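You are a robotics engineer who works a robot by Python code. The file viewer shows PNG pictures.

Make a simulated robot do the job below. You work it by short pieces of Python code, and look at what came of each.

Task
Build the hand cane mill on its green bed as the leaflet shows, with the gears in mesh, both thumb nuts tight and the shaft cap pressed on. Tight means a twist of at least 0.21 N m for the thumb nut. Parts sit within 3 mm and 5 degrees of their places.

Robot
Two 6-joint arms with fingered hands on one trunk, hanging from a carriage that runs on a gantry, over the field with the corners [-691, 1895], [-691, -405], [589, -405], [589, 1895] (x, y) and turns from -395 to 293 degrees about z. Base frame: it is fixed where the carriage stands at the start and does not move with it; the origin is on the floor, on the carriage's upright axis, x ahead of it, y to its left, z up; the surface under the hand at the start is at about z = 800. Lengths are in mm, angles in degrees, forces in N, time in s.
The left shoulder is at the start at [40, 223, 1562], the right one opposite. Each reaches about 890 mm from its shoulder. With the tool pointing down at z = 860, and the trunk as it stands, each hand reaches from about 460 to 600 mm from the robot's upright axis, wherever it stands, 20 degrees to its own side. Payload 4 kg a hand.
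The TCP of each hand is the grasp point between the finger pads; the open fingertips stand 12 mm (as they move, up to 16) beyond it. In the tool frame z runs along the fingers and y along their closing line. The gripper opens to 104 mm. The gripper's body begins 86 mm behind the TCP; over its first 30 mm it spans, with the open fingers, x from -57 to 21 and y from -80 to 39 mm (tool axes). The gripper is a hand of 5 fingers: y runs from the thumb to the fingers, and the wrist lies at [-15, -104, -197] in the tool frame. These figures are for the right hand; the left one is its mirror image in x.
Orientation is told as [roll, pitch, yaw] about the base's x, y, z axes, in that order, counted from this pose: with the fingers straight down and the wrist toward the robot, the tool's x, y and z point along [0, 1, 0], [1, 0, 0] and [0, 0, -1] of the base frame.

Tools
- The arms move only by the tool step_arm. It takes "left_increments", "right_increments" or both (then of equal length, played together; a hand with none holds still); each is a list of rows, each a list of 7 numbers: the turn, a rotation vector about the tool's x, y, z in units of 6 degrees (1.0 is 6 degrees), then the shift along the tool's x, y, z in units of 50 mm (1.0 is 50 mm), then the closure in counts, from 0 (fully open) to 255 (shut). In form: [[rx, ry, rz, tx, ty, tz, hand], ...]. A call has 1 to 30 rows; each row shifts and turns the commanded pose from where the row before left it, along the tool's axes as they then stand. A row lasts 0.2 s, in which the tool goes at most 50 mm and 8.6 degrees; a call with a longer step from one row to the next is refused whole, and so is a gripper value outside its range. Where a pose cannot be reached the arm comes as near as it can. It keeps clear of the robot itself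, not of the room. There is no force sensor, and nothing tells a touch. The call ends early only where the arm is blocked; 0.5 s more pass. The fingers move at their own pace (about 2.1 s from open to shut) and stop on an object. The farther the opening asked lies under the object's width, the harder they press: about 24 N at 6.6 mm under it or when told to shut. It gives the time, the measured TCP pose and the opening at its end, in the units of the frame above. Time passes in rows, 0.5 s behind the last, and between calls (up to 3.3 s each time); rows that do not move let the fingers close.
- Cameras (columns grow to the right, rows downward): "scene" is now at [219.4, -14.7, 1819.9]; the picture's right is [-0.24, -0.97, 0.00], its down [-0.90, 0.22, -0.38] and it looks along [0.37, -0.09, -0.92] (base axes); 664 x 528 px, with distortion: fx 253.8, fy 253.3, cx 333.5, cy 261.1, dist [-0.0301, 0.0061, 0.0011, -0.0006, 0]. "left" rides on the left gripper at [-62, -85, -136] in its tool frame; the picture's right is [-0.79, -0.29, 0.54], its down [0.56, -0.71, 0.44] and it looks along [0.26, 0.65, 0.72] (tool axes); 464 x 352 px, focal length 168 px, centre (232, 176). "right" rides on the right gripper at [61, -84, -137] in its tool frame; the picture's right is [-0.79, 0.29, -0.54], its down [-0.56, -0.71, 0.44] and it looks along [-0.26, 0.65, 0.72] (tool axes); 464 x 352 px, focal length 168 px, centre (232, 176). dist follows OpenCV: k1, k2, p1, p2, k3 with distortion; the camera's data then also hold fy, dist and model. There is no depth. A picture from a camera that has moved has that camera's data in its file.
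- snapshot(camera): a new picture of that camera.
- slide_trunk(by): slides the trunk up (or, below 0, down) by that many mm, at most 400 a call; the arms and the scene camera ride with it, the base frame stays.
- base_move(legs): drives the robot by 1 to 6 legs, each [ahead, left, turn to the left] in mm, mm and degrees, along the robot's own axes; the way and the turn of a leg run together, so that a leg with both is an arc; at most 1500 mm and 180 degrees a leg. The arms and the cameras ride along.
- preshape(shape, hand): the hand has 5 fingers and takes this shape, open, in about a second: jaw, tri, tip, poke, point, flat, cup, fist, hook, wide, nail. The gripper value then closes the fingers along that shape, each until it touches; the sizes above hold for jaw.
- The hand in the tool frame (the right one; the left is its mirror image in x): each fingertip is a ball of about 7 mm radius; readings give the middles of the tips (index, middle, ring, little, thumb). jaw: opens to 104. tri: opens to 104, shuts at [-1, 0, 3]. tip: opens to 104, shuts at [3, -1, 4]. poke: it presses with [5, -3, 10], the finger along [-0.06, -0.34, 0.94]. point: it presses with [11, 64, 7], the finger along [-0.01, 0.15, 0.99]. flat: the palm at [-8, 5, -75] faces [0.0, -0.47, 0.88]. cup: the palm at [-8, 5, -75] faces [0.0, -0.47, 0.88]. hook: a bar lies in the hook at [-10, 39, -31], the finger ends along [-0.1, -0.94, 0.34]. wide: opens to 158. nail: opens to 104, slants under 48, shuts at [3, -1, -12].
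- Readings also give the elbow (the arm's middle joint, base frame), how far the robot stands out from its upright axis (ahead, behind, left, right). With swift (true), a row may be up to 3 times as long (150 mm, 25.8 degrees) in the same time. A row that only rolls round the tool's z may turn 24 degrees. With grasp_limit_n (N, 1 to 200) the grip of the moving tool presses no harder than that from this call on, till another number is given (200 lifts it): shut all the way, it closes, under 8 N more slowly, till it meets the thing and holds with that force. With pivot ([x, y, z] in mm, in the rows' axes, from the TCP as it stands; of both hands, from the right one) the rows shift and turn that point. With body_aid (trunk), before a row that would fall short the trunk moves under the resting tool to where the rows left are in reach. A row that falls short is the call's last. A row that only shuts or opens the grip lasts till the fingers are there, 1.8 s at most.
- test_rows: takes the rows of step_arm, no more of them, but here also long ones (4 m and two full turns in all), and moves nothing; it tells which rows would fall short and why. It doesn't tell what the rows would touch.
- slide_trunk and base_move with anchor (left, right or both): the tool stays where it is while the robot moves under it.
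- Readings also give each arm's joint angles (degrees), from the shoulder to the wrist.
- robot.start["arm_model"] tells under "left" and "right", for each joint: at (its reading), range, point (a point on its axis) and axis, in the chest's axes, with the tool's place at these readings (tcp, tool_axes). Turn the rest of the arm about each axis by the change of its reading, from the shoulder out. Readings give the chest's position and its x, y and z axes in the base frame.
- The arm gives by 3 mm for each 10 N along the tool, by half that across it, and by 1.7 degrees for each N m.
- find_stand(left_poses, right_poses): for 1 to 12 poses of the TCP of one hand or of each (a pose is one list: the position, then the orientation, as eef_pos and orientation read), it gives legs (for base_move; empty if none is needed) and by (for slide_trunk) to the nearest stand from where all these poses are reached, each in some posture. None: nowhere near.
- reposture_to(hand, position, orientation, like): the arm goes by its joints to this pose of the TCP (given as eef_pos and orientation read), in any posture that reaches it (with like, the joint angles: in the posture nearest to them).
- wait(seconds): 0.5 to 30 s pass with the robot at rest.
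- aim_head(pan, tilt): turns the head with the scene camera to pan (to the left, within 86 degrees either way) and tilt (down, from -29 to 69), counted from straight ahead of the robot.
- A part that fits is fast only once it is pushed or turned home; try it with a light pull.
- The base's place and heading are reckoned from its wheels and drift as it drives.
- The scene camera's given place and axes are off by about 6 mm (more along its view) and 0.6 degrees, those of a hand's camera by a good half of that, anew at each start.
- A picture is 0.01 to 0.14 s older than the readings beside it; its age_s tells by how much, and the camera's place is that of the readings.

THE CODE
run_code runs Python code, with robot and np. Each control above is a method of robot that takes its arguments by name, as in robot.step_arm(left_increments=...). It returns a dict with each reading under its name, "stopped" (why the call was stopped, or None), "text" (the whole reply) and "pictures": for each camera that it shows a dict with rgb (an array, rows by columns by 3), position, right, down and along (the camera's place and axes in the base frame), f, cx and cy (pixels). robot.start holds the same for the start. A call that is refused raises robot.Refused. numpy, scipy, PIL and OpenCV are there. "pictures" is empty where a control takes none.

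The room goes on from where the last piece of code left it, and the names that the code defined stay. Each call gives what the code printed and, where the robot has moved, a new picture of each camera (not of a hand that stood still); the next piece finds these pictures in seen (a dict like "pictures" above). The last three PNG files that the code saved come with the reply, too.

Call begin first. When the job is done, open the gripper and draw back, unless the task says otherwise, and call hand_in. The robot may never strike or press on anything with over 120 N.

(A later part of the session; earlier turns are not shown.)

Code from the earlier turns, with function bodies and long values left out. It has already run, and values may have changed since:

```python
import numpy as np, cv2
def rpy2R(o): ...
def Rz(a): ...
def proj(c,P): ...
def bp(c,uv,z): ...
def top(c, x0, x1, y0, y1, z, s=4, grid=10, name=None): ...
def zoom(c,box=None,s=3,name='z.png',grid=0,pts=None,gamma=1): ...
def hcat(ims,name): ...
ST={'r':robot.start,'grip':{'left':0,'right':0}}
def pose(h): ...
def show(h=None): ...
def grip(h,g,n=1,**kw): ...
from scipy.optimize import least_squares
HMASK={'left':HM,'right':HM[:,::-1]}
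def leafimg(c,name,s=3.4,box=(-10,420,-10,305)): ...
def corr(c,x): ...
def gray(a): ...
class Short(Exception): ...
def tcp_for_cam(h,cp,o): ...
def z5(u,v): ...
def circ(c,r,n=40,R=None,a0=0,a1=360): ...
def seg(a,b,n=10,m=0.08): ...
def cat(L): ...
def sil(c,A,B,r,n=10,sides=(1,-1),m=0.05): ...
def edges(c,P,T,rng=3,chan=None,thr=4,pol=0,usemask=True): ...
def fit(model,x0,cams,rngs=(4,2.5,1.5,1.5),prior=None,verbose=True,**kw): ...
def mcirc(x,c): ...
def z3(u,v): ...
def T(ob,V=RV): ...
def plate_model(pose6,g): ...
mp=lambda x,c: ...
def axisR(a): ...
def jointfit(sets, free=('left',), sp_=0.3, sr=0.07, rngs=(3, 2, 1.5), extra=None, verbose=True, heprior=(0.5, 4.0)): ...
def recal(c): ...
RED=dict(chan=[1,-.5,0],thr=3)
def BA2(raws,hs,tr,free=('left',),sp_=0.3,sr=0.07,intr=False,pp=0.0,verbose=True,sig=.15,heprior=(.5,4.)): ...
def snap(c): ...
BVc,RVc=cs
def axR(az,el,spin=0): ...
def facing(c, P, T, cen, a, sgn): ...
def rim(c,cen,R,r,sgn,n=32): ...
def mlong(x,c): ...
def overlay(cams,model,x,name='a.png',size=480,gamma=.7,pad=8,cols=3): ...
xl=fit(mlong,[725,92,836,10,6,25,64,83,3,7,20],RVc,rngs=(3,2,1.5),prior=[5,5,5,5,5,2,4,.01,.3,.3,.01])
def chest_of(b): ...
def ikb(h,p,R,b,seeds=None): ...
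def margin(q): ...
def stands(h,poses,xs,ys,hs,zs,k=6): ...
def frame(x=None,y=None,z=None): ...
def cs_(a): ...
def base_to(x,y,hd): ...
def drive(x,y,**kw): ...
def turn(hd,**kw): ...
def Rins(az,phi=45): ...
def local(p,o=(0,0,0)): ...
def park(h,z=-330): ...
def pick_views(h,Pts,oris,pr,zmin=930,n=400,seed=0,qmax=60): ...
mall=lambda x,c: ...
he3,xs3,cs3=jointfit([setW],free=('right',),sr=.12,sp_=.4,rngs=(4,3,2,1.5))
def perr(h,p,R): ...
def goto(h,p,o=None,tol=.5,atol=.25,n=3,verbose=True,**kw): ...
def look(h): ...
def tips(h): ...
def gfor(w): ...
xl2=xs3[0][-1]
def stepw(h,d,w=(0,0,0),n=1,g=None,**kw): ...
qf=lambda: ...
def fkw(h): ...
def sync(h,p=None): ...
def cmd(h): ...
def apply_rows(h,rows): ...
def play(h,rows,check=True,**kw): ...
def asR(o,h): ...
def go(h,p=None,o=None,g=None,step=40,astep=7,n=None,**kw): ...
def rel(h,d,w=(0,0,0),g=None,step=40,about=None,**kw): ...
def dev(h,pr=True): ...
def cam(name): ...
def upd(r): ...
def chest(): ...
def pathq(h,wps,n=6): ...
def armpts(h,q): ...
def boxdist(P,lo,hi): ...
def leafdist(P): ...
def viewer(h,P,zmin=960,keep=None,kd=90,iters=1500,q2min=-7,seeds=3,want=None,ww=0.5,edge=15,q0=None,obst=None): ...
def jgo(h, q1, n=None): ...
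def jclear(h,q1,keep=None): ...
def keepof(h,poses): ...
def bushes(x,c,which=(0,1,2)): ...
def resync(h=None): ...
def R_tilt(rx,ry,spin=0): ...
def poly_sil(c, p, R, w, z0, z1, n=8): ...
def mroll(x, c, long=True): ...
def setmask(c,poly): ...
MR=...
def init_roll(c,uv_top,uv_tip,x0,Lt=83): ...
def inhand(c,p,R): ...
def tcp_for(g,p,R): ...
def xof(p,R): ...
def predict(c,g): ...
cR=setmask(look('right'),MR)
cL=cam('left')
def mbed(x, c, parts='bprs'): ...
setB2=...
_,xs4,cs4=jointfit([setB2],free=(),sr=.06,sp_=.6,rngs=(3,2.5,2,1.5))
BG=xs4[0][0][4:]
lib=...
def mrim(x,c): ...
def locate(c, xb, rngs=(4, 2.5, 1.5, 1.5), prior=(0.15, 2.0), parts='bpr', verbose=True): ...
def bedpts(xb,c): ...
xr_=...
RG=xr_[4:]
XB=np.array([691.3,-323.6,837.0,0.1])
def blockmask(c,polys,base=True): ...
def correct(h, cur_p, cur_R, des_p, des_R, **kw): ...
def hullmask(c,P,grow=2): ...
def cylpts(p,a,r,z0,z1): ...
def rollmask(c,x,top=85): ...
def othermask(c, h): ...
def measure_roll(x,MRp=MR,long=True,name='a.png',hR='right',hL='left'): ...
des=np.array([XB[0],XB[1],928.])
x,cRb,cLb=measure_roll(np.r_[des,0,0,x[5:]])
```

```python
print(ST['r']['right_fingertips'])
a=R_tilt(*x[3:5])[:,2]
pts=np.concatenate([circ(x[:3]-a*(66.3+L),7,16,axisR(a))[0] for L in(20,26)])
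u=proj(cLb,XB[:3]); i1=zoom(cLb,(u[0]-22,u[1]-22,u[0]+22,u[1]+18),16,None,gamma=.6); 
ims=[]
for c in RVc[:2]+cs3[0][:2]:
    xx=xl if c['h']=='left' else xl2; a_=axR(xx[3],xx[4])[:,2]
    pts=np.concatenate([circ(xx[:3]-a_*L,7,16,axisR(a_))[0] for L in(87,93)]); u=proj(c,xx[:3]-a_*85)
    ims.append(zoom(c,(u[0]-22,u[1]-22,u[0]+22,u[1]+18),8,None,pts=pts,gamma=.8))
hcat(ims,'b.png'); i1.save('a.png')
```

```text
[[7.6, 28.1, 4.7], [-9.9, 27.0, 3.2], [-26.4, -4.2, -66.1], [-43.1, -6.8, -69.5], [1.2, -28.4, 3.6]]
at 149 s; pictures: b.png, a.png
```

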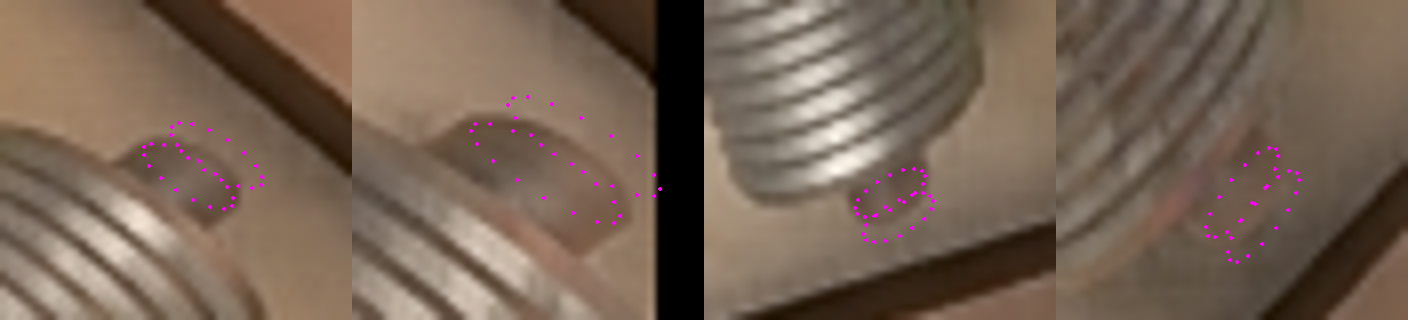

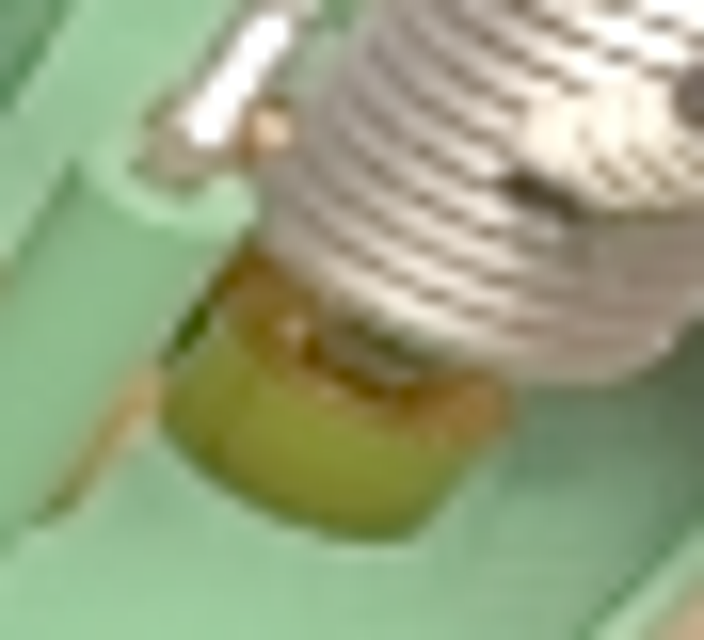

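```python
hcat([zoom(c,(190,90,275,260),6,None,grid=10) for c in(cR,cRb)],'a.png')
for c,xx in((cR,np.r_[693.97,-326.51,952.65,-1.09,-0.09,79.7,x[6:]]),(dict(recal(cRb),mask=cR['mask']),x+[2,0,-1,0,0,0,0,0,0,0])):
    y=fit(mroll,xx,[c],rngs=(4,3,2,1.5),prior=[3,3,3,3,3,5,.01,.01,.01,.01]); g=inhand(c,y[:3],R_tilt(*y[3:6])); print(g[0],np.round(g[1][:,2],3), 'stub',g[0]-88*g[1][:,2])
```

```text
fit [ 692.78 -324.93  955.13   -1.21   -0.17   79.73   24.24   66.27    5.14    3.51] sd [0.24 0.25 0.44 0.35 0.31 0.59 0.01 0.01 0.01 0.01] n [73] med 0.12
[ 17.25  -0.15 -22.33] [ 0.6   0.01 -0.8 ] stub [-35.8   -1.37  47.87]
fit [ 692.57 -322.65  928.4     1.62    1.12   78.89   24.24   66.27    5.13    3.51] sd [0.35 0.3  0.6  0.4  0.42 0.61 0.01 0.01 0.01 0.01] n [74] med 0.19
[ 18.83  -1.11 -24.37] [ 0.6   0.04 -0.8 ] stub [-34.35  -4.75  45.65]
at 149 s; pictures: a.png
```

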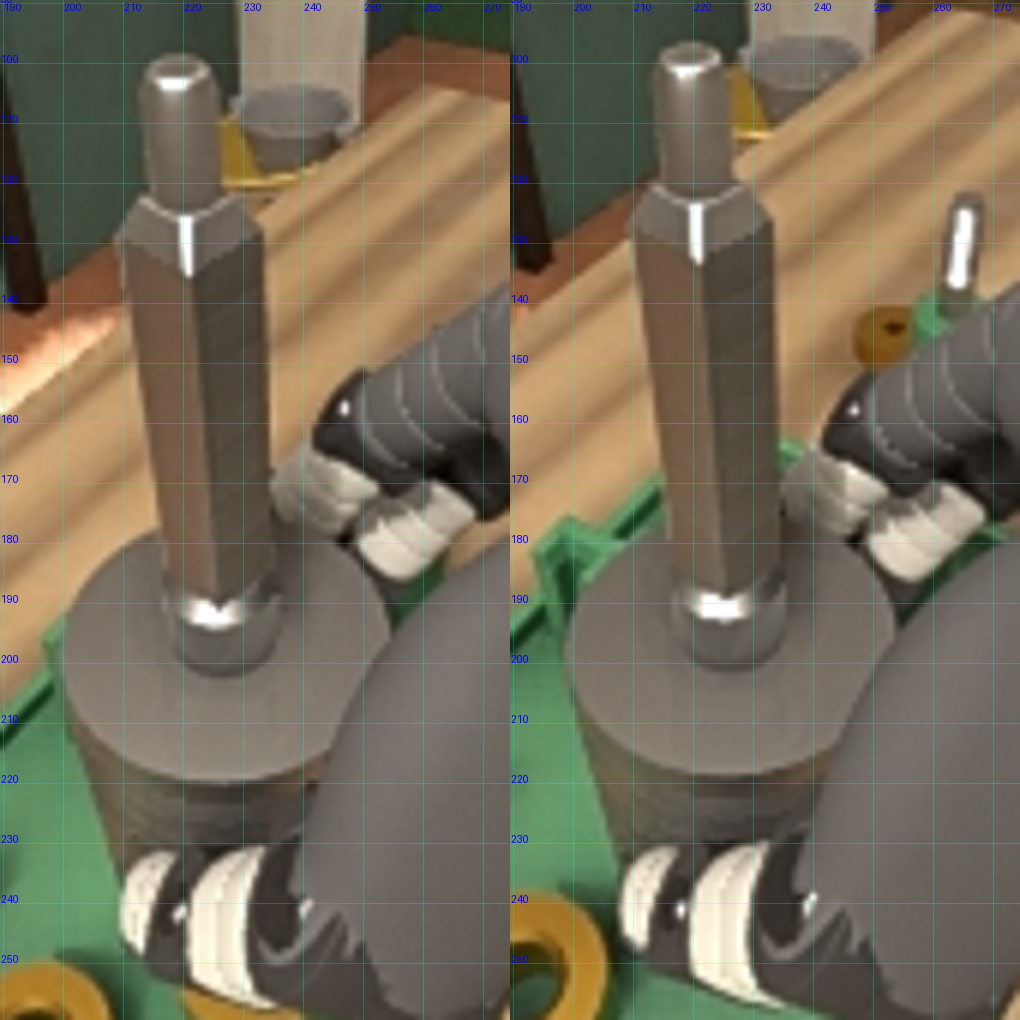

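```python
def track(c0,c1,pts,win=13):
    g0=cv2.cvtColor(c0['rgb'],cv2.COLOR_RGB2GRAY); g1=cv2.cvtColor(c1['rgb'],cv2.COLOR_RGB2GRAY); p=np.array(pts,np.float32).reshape(-1,1,2)
    q,st,_=cv2.calcOpticalFlowPyrLK(g0,g1,p,None,winSize=(win,win),maxLevel=2); return (q-p).reshape(-1,2)
TP=[(219,102),(221,126),(225,192),(228,218)]
print(track(cR,cRb,TP).ravel())
cprev=cRb; seq=[cRb]
for i in range(2):
    rel('right',[0,0,-3]); c=look('right'); dev('right'); d=track(cRb,c,TP); print(d.ravel(),ST['r']['right_fingertips'][4]); seq.append(c)
    if abs(d).max()>2.5: break
cL=cam('left'); u=proj(cLb,XB[:3]); hcat([zoom(c,(u[0]-22,u[1]-32,u[0]+28,u[1]+18),12,None,gamma=.6) for c in(cLb,cL)],'a.png')
```

```text
[ 0.48 -2.17 -0.01 -2.09 -0.47 -1.26 -1.   -1.24]
cmd [ 690.51 -323.69  895.3 ] meas-cmd [ 1.99 -1.21 -1.  ] fk-cmd [ 1.21 -0.54 -0.26] rot [ 0.01 -0.02 -0.24] w 34.9
[-0.03  1.51  0.3   1.33  0.38  0.84 -0.44  0.8 ] [0.2, -29.2, 2.9]
cmd [ 690.52 -323.71  892.32] meas-cmd [ 1.78 -1.19 -0.72] fk-cmd [0.9  0.48 0.24] rot [-0.08 -0.05 -0.24] w 34.9
[-0.37  2.17  0.05  2.05  0.33  1.11  0.32  1.11] [0.2, -29.2, 2.9]
at 152 s; pictures: scene, right, a.png
```

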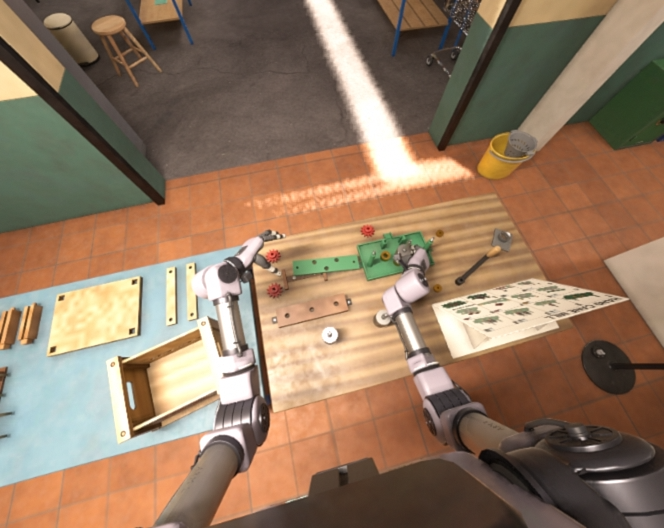

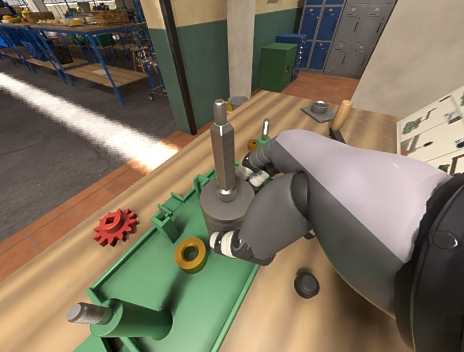

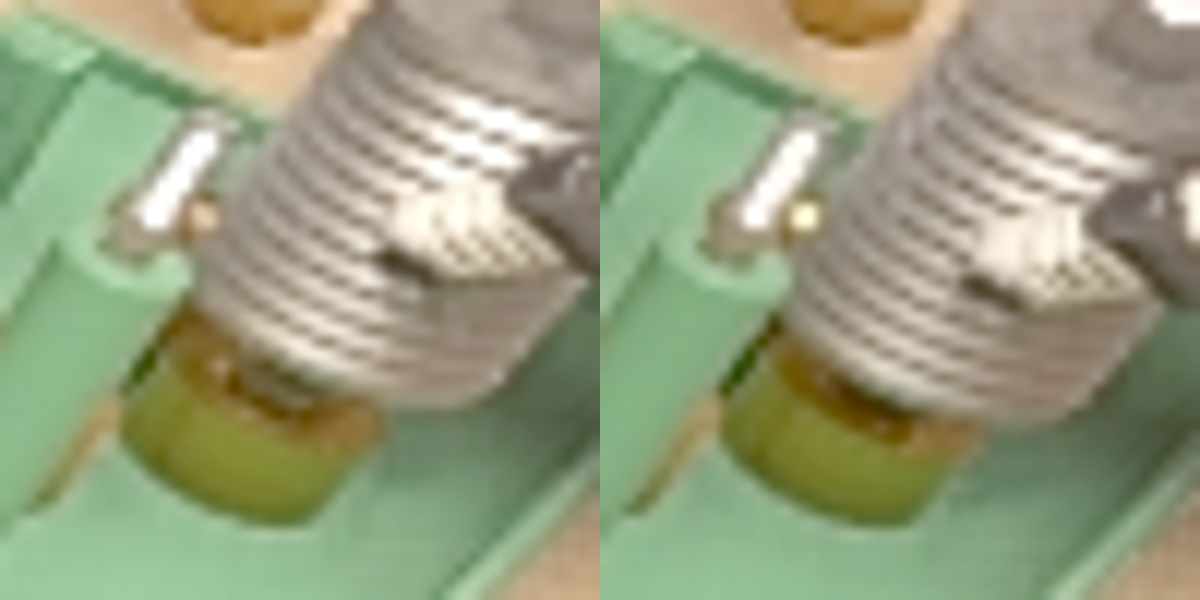

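```python
ref=seq[-1]
for i in range(8):
    rel('right',[0,0,-3]); c=look('right'); d=track(ref,c,TP); e=dev('right',False); print(cmd('right')[0],e[0][2].round(1),e[1][2].round(1),d.ravel())
    if d[:2,1].mean()<-2.8: break
x,cRb,cLb=measure_roll(np.r_[XB[0],XB[1],cmd('right')[0][2]+29,0,0,x[5:]])
```

```text
[ 690.52 -323.76  889.32] -1.1 -0.3 [1.09 1.05 0.92 1.18 0.37 0.66 0.74 0.67]
[ 690.53 -323.81  886.34] -0.5 -0.5 [ 0.08  0.07 -0.04  0.16 -0.16  0.    0.19  0.05]
[ 690.54 -323.88  883.36] 0.7 0.4 [-1.63  0.1  -1.31  0.11 -0.54 -0.04 -0.55 -0.02]
[ 690.54 -323.92  880.36] -1.3 0.3 [-0.19  0.34 -0.23  0.33 -0.25  0.12  0.09  0.11]
[ 690.55 -323.95  877.38] -0.9 -0.2 [-0.85  0.03 -0.83  0.07 -0.41 -0.05 -0.3  -0.01]
[ 690.55 -324.    874.41] 1.6 2.2 [-1.14 -1.87 -1.07 -1.82 -0.67 -0.89 -0.02 -0.84]
[ 690.54 -324.07  871.34] 4.4 5.5 [-1.15 -2.55 -1.07 -2.33 -0.54 -1.21 -0.09 -1.02]
[ 690.56 -324.15  868.29] 8.3 7.3 [-1.87 -3.36 -1.8  -3.03 -0.73 -1.43 -1.84 -1.44]
locate right rot [-0.03 -0.11 -0.02] shift [-2.87  0.4   1.  ] n [28, 46, 26] med 0.16
locate left rot [-0.02 -0.14 -0.1 ] shift [-1.26 -2.03  0.23] n [11, 21, 59] med 0.09
fit [ 691.48 -322.97  895.18    1.57    0.88   79.19   24.23   66.27    5.14    3.51] sd [0.12 0.14 0.35 0.2  0.14 0.69 0.01 0.01 0.01 0.01] n [52, 33] med 0.22
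stub end [ 690.15 -320.6   808.72]
at 161 s; pictures: scene, right, a.png
```

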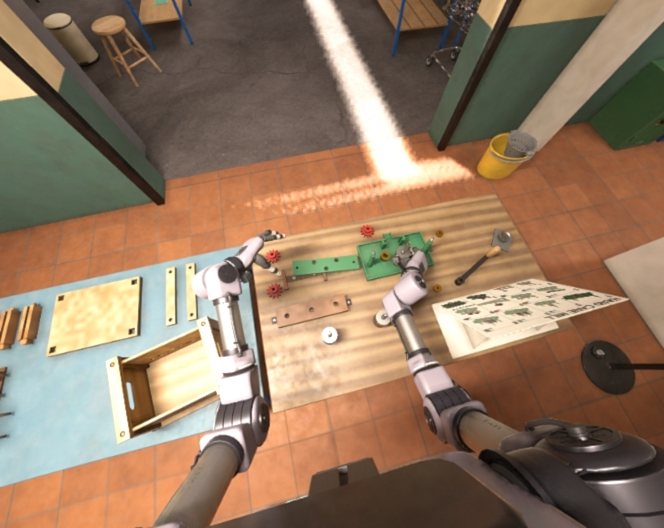

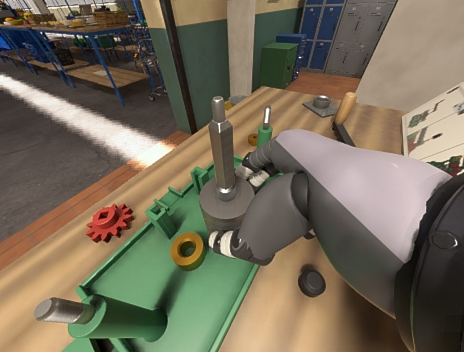

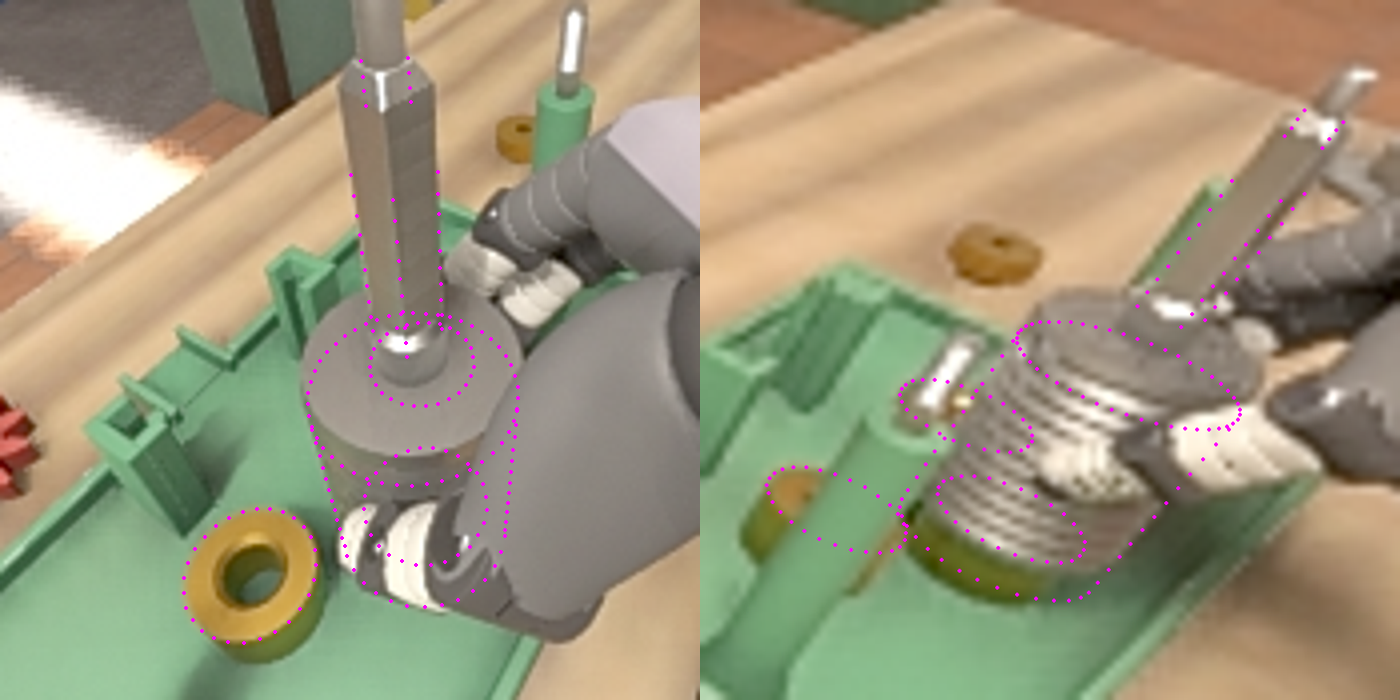

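```python
rel('right',[0,0,7.5]); dev('right')
grip('right',115); grip('right',70); print(ST['r']['right_width'])
p0,Ra=cmd('right'); go('right',p0-Ra[:,2]*70,step=12)
cR=look('right'); cL=cam('left')
x=np.r_[XB[0],XB[1],905,0,0,79,x[6:]]
cRb=locate(dict(cR,mask=HMASK['right']|rollmask(cR,x)),XB); cLb=locate(dict(cL,mask=othermask(cL,'right')|HMASK['left']|rollmask(cL,x)),XB); cRb['mask']=HMASK['right']; cLb['mask']=othermask(cL,'right')
x=fit(mroll,x,[cRb,cLb],rngs=(4,3,2,1.5),prior=[3,3,3,3,3,5,.3,1,.1,.1]); XLONG=x
overlay([cRb,cLb],lambda x,c:cat([mroll(x,c),mbed(XB,c,'b')]),x,'a.png',size=700)
```

```text
cmd [ 690.57 -324.16  875.75] meas-cmd [0.93 0.46 1.05] fk-cmd [0.37 0.5  1.36] rot [ 0.13  0.01 -0.34] w 35.1
73.6
locate right rot [-0.15 -0.24  0.04] shift [-0.94 -0.51  1.5 ] n [28, 30, 28] med 0.13
locate left rot [ 0.04 -0.07 -0.07] shift [-2.16 -1.39  0.57] n [17, 32, 62] med 0.11
fit [ 692.15 -323.68  906.17    0.47    0.54   81.29   24.26   66.5     5.27    3.41] sd [0.08 0.08 0.16 0.09 0.11 0.72 0.06 0.29 0.05 0.07] n [104, 97] med 0.21
at 166 s; pictures: scene, right, a.png
```

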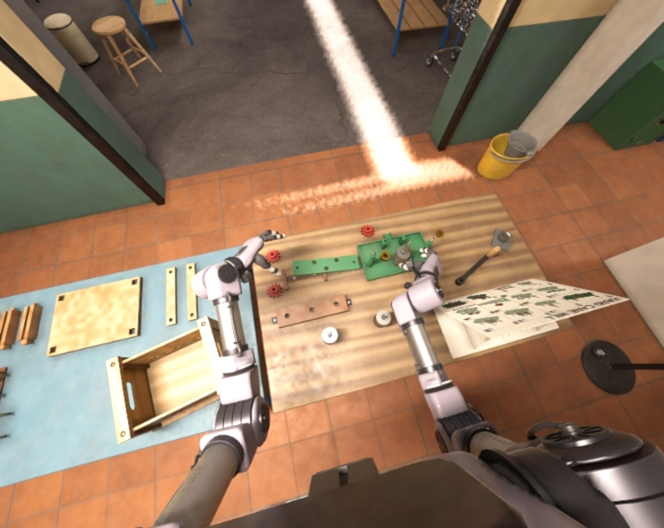

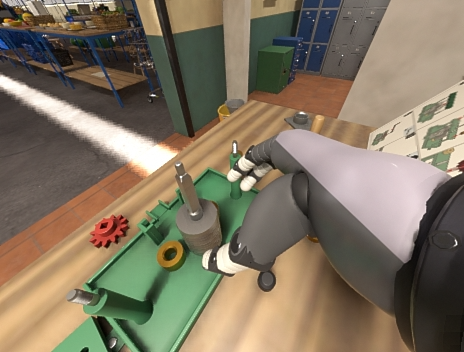

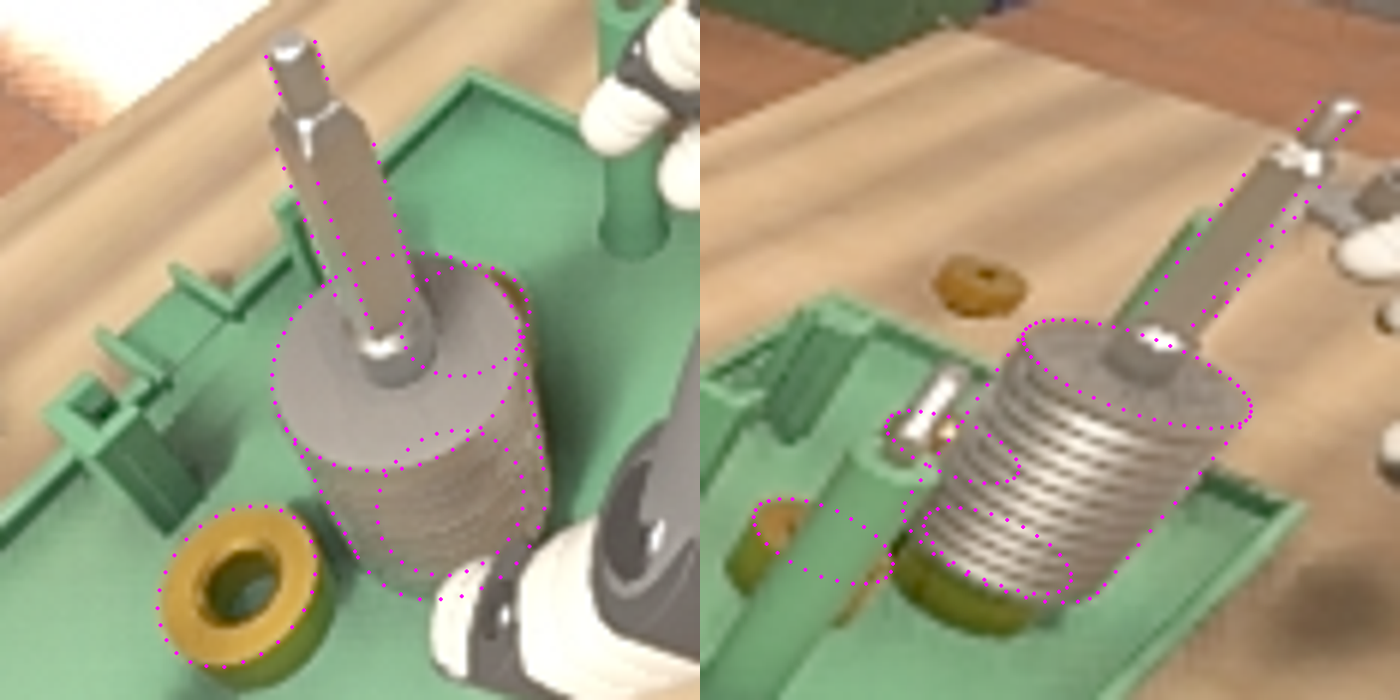

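```python
rel('right',[0,0,130])
pathq('right',[([620,-280,1120],[0,0,10])])
A0=np.array([490,-180,875.]); B0=np.array([485,0,875.])
BR=XB[:3]+[29.7,-42.4,0]; BL=XB[:3]+[29.7,42.4,0]
o=stands('right',[(A0,rpy2R([0,0,20])),(A0+[0,0,150],rpy2R([0,0,20]))],[20,80,140],[20,80,150],[0],[1445,1550],4)
o=stands('right',[(BR+[0,0,55],rpy2R([0,0,35])),(BR+[0,0,200],rpy2R([0,0,35]))],[150,220,300],[-300,-200,-100],[0],[1445,1550],8)
```

```text
[ -8   7 123 -18 -70  72] 0.0 | [ -8  11 126  -9 -72  58] 0.0 | [ -7  14 129   0 -76  45] 0.0 | [ -5  18 132   8 -81  32] 0.0 | [ -2  19 133  16 -88  19] 0.0 | [  3  19 133  22 -96   6] 0.0 | 
23.0 (80, 150, 0, 1550) [ -5  13  77  35 -40 -35] [-13  21 110  29 -60 -15]
22.5 (20, 150, 0, 1445) [ -1  15  91  29 -56 -24] [  0  24 115  32 -77  -9]
21.6 (20, 150, 0, 1550) [  6  12  66  35 -40 -38] [ -1  17 100  29 -63 -19]
15.8 (140, 150, 0, 1550) [-15  14  86  35 -38 -34] [-24  25 117  29 -54 -11]
18.7 (220, -100, 0, 1445) [  7   9  89  31 -66 -39] [ 10  12 111  32 -87 -25]
18.2 (300, -100, 0, 1550) [ -3   8  81  36 -51 -49] [ -7  12 111  31 -71 -32]
17.1 (150, -100, 0, 1445) [ 20   7  72  31 -63 -43] [ 22   9  95  30 -85 -30]
16.9 (220, -100, 0, 1550) [ 12   7  63  36 -49 -52] [  7  10  96  30 -72 -35]
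16.2 (150, -100, 0, 1550) [ 31   6  35  41 -42 -62] [ 19   8  80  30 -69 -39]
11.9 (300, -100, 0, 1445) [ -7  11 104  32 -66 -36] [ -4  18 126  34 -86 -20]
4.2 (150, -200, 0, 1550) [ 28  -4  40  26 -40 -50] [ 19  -6  80  16 -69 -36]
2.8 (150, -200, 0, 1445) [ 19  -5  73  17 -62 -39] [ 22  -7  95  13 -86 -31]
at 167 s; pictures: scene, right
```

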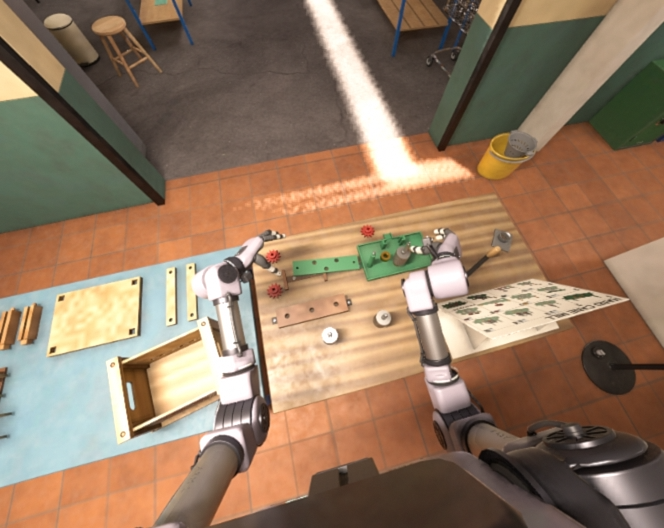

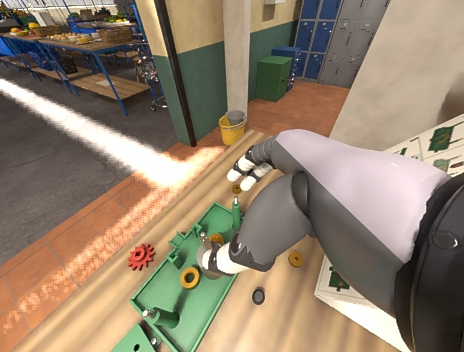

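```python
go('right',[640,-290,1100],[0,0,10])
upd(robot.slide_trunk(by=80)); drive(60,110); resync(); show()
AV=[]
for p,o_ in [([520,-240,1060],[0,0,10]),([500,-200,1010],[0,0,35])]:
    go('right',p,o_); AV.append(look('right'))
cL=cam('left')
xa=np.r_[490,-180,892,0,0,0,24.3,66.5,5.27]; xb_=np.r_[485,0,892,0,0,0,24.3,66.5,5.27]
ms=lambda x,c: mroll(x,c,False)
hcat([zoom(c,(0,130,260,352),3,None,pts=np.r_[ms(xa,c)[0],ms(xb_,c)[0]]) for c in AV],'a.png')
```

```text
left [622.0, 177.3, 1081.4] [-39.1, -10.8, -14.5] w 103.8 jaw q [13.6, -5.1, 0.0, 91.4, 41.5, -65.7, -8.6] elb [211.5, 296.8, 1198.6]
right [519.8, -201.9, 1178.5] [0.2, -0.4, 9.9] w 73.9 tri q [3.7, 19.6, 0.0, 127.9, 22.3, -91.6, 4.3] elb [150.1, -231.9, 1201.0]
base [63.7, 107.8, -0.0] chest [61.7, 106.7, 1521.4] t 173.8
at 178 s; pictures: scene, right, left, a.png
```

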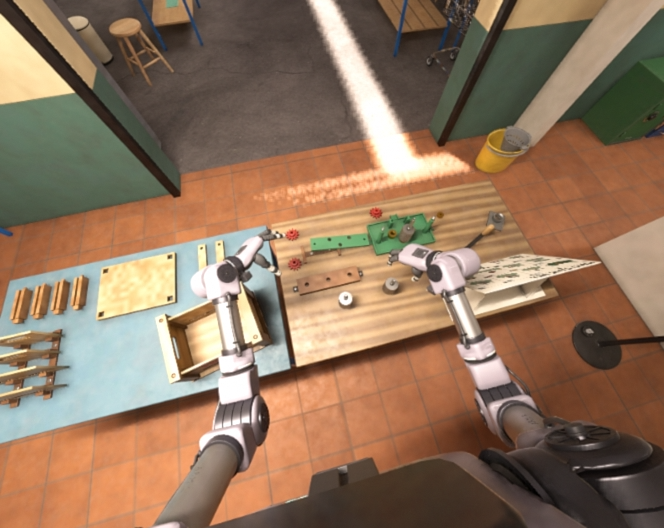

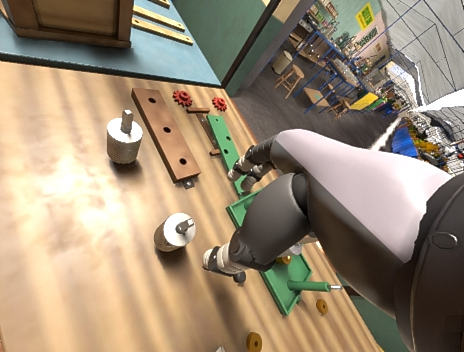

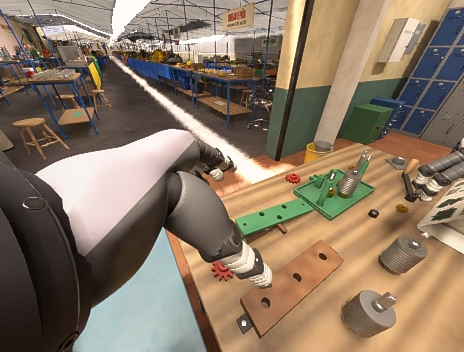

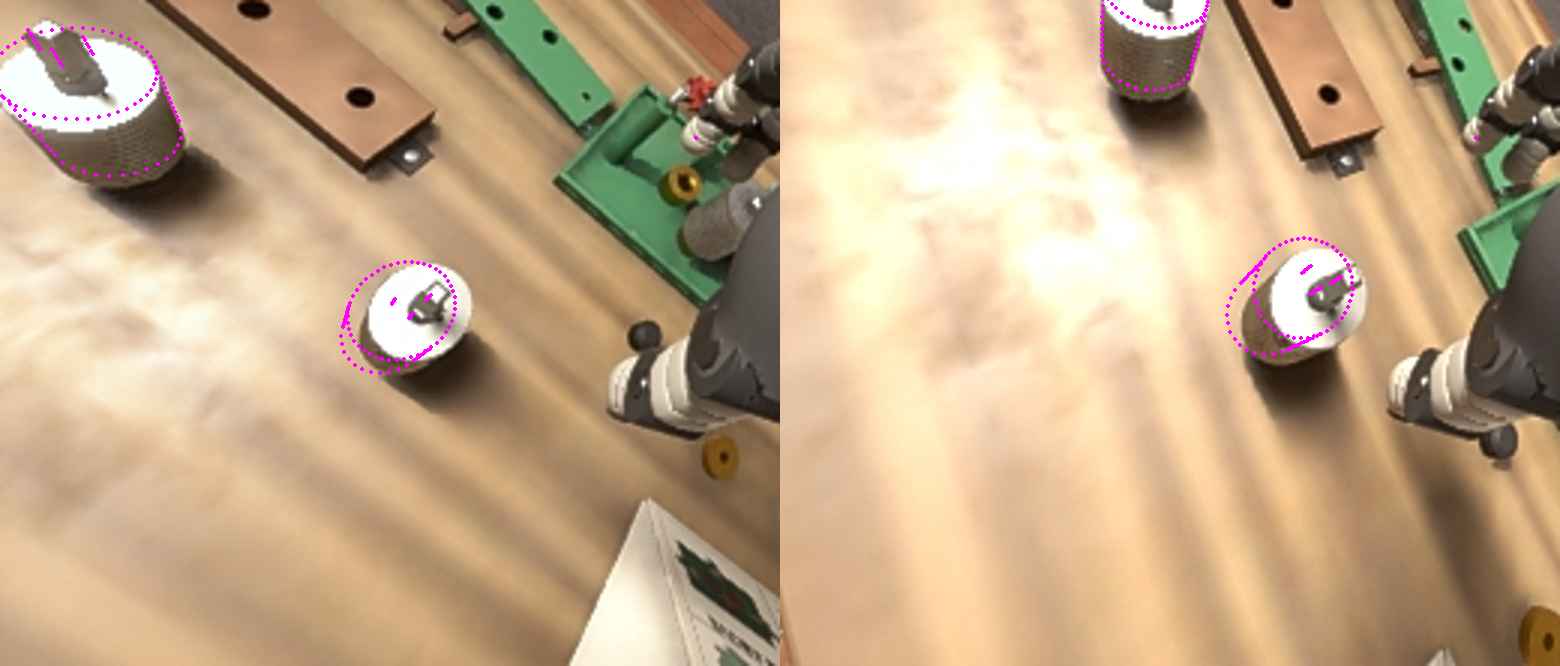

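```python
def mdrum(x,c):
    p=np.array(x[:3]); R=np.eye(3); a=R[:,2]; r,L=x[3:5]
    return cat([sil(c,p-a*L,p,r,12),rim(c,p,R,r,1,48),rim(c,p-a*L,R,r,-1)])
pa=bp(AV[1],(179,229),892); pb=bp(AV[1],(125,129),892); print(pa,pb)
ya=fit(mdrum,np.r_[pa,24.3,66.5],AV+[cL],rngs=(5,3,2,1.5),prior=[5,5,5,.5,1])
yb=fit(mdrum,np.r_[pb,24.3,66.5],AV+[cL],rngs=(5,3,2,1.5),prior=[5,5,5,.5,1])
overlay(AV+[cL],mdrum,ya,'a.png',gamma=1.2,pad=14); overlay(AV+[cL],mdrum,yb,'b.png',gamma=1.2,pad=14)
```

```text
[ 493.05 -188.33  892.  ] [482.49  -4.76 892.  ]
fit [ 494.82 -187.77  890.95   24.31   69.36] sd [0.06 0.06 0.16 0.04 0.37] n [78, 81, 76] med 0.2
fit [482.38  -4.88 890.9   24.46  68.61] sd [0.05 0.07 0.11 0.04 0.32] n [73, 81, 79] med 0.29
at 178 s; pictures: a.png, b.png
```

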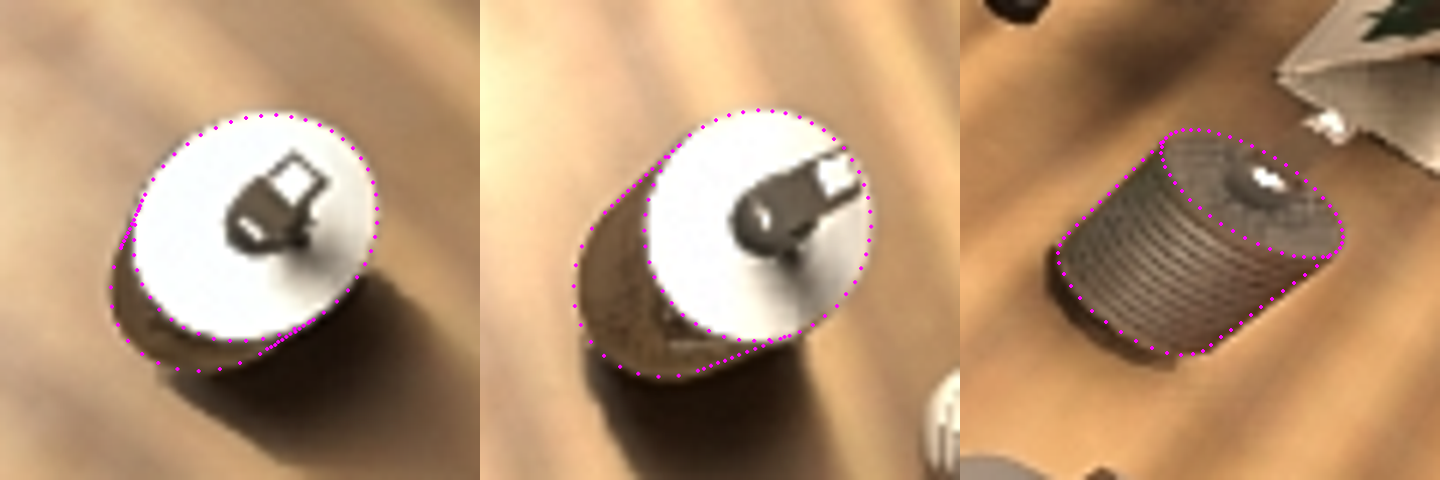

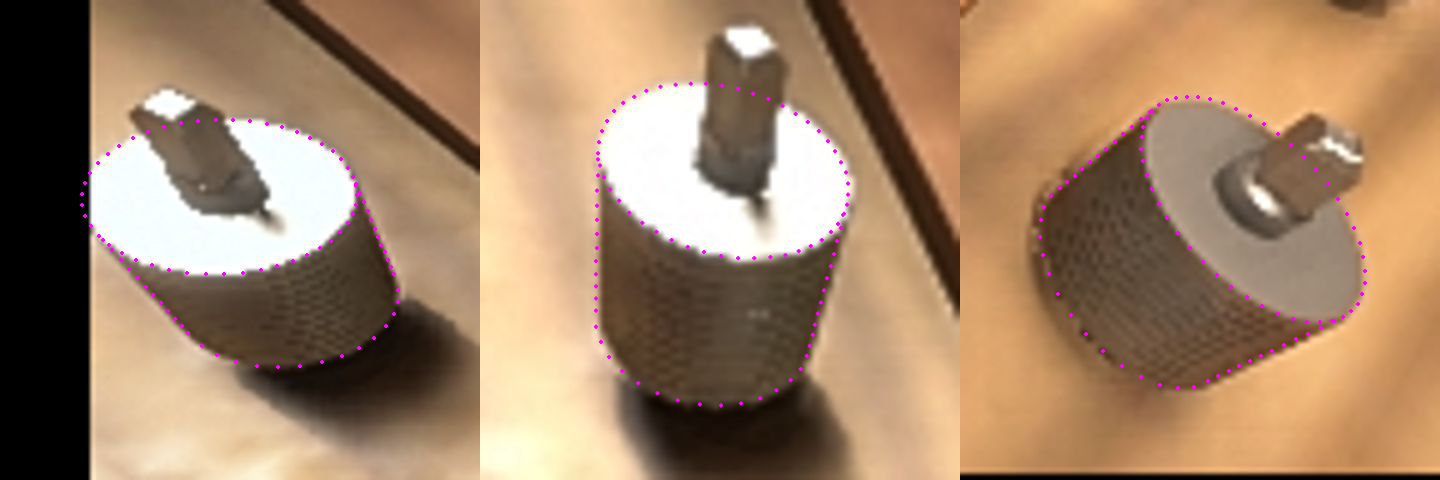

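```python
def msq(x,c):
    # x: centre xyz, spin, half width
    R=Rz(x[3]); w=x[4]; K=[np.array(x[:3])+R@np.array(k)*w for k in[[1,1,0],[-1,1,0],[-1,-1,0],[1,-1,0]]]
    return cat([seg(K[i],K[(i+1)%4],4,.2) for i in range(4)])
hcat([top(c,y[0]-20,y[0]+20,y[1]-20,y[1]+20,931,9,5) for y in(ya,yb) for c in AV],'a.png')
Ra_=rpy2R([0,0,35])
go('right',np.r_[ya[:2],950],Ra_,step=20); dev('right'); c=look('right')
y=fit(mdrum,ya,[c],rngs=(4,3,2,1.5),prior=[3,3,.5,.01,.01]); overlay([c],mdrum,y,'b.png',gamma=1.2,pad=30,size=700)
```

```text
cmd [ 494.8  -187.79  950.01] meas-cmd [2.1  0.09 1.49] fk-cmd [ 1.7  -1.14  0.71] rot [-0.06  0.08  0.1 ] w 73.9
fit [ 495.89 -188.54  890.67   24.3    69.36] sd [0.17 0.08 0.37 0.01 0.01] n [76] med 0.22
at 180 s; pictures: scene, right, a.png, b.png
```

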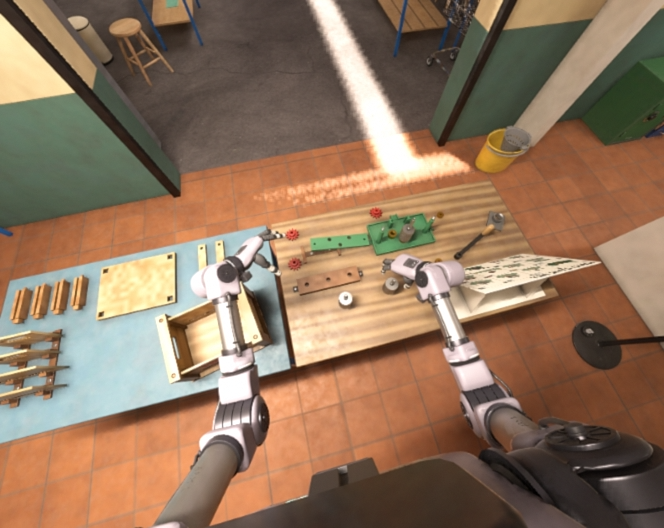

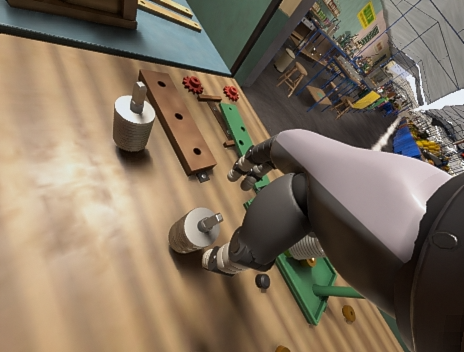

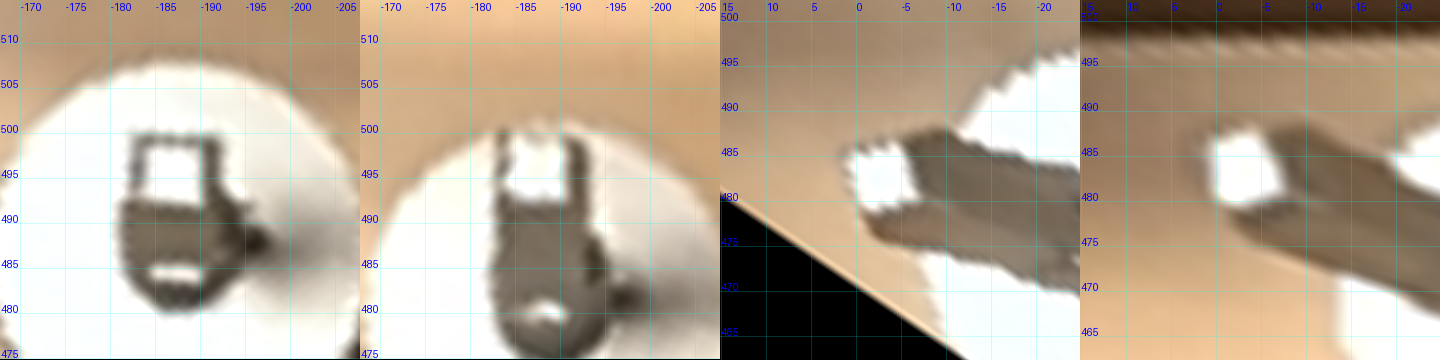

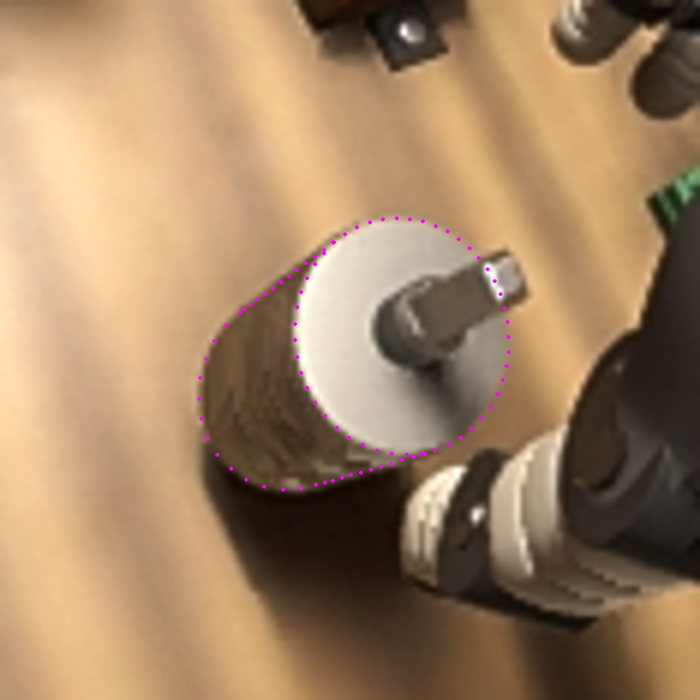

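```python
def mtop(x,c): return rim(c,np.array(x[:3]),np.eye(3),24.3,1,60)
tgt=np.r_[494.0,-188.2,878]+Ra_@[.7,0,0]
go('right',tgt,Ra_,step=15); dev('right'); c=look('right')
MR2=[[(464,160),(330,130),(280,125),(228,160),(228,185),(255,195),(243,205),(232,240),(200,244),(200,275),(270,275),(330,238),(400,352),(464,352)]]
setmask(c,MR2); y=fit(mtop,y[:3],[c],rngs=(4,3,2,1.5),prior=[3,3,1]); print('in tool',inhand(c,y,np.eye(3))[0]); overlay([c],mtop,y,'b.png',gamma=1,pad=40,size=700)
```

```text
cmd [ 493.59 -187.64  878.  ] meas-cmd [-0.49  0.54  1.7 ] fk-cmd [ 0.42 -0.68  0.2 ] rot [ 0.03  0.14 -0.  ] w 73.9
fit [ 496.06 -187.94  889.91] sd [0.35 0.11 0.54] n [29] med 0.08
in tool [-1.77  0.84 -9.46]
at 181 s; pictures: scene, right, b.png
```

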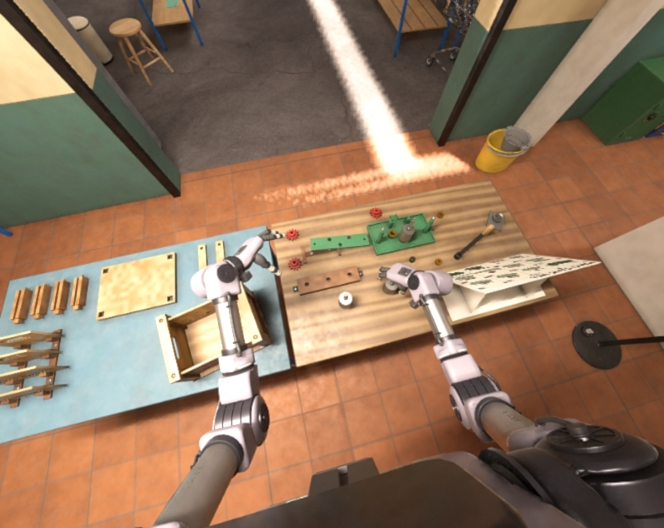

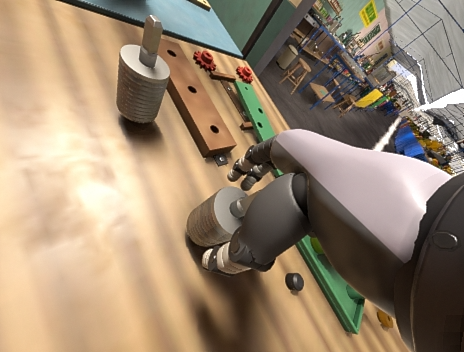

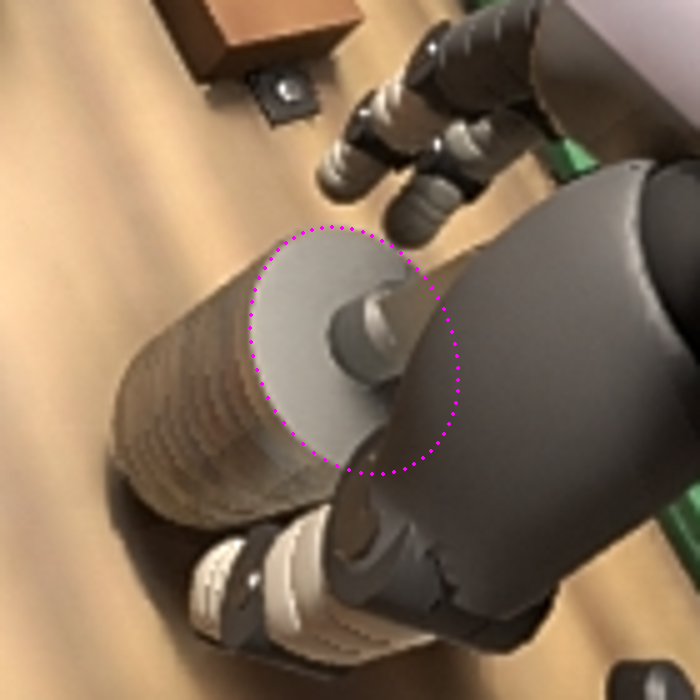

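```python
rel('right',Ra_@[-.8,.5,3])
grip('right',115); grip('right',135); print(ST['r']['right_width']); grip('right',255,2); print(ST['r']['right_width'],ST['r']['right_fingertips']); dev('right')
c1=look('right')
rel('right',[0,0,20],step=5); rel('right',[0,0,60],step=15); dev('right'); print(ST['r']['right_fingertips'])
c2=look('right'); cL=cam('left')
hcat([zoom(c,(170,140,290,280),4,None,grid=10) for c in(c1,c2)]+[zoom(cL,(370,170,464,290),5,None)],'a.png')
```

```text
49.5
39.5 [[7.7, 27.7, 4.4], [-9.5, 26.5, 3.1], [-25.6, -7.0, -58.3], [-42.1, -9.0, -65.7], [-0.4, -28.8, 2.8]]
cmd [ 494.45 -188.    875.01] meas-cmd [1.15 1.2  2.09] fk-cmd [ 0.78 -0.78  1.09] rot [-0.11  0.16 -0.  ] w 39.5
cmd [ 493.58 -185.68  956.61] meas-cmd [ 0.72 -2.32 -1.31] fk-cmd [ 0.66 -1.3  -0.07] rot [-0.13  0.14  0.  ] w 37.0
[[7.7, 27.7, 4.4], [-9.8, 26.8, 4.0], [-26.9, -5.0, -65.6], [-42.7, -6.9, -71.4], [-0.4, -28.8, 2.8]]
at 189 s; pictures: scene, right, a.png
```

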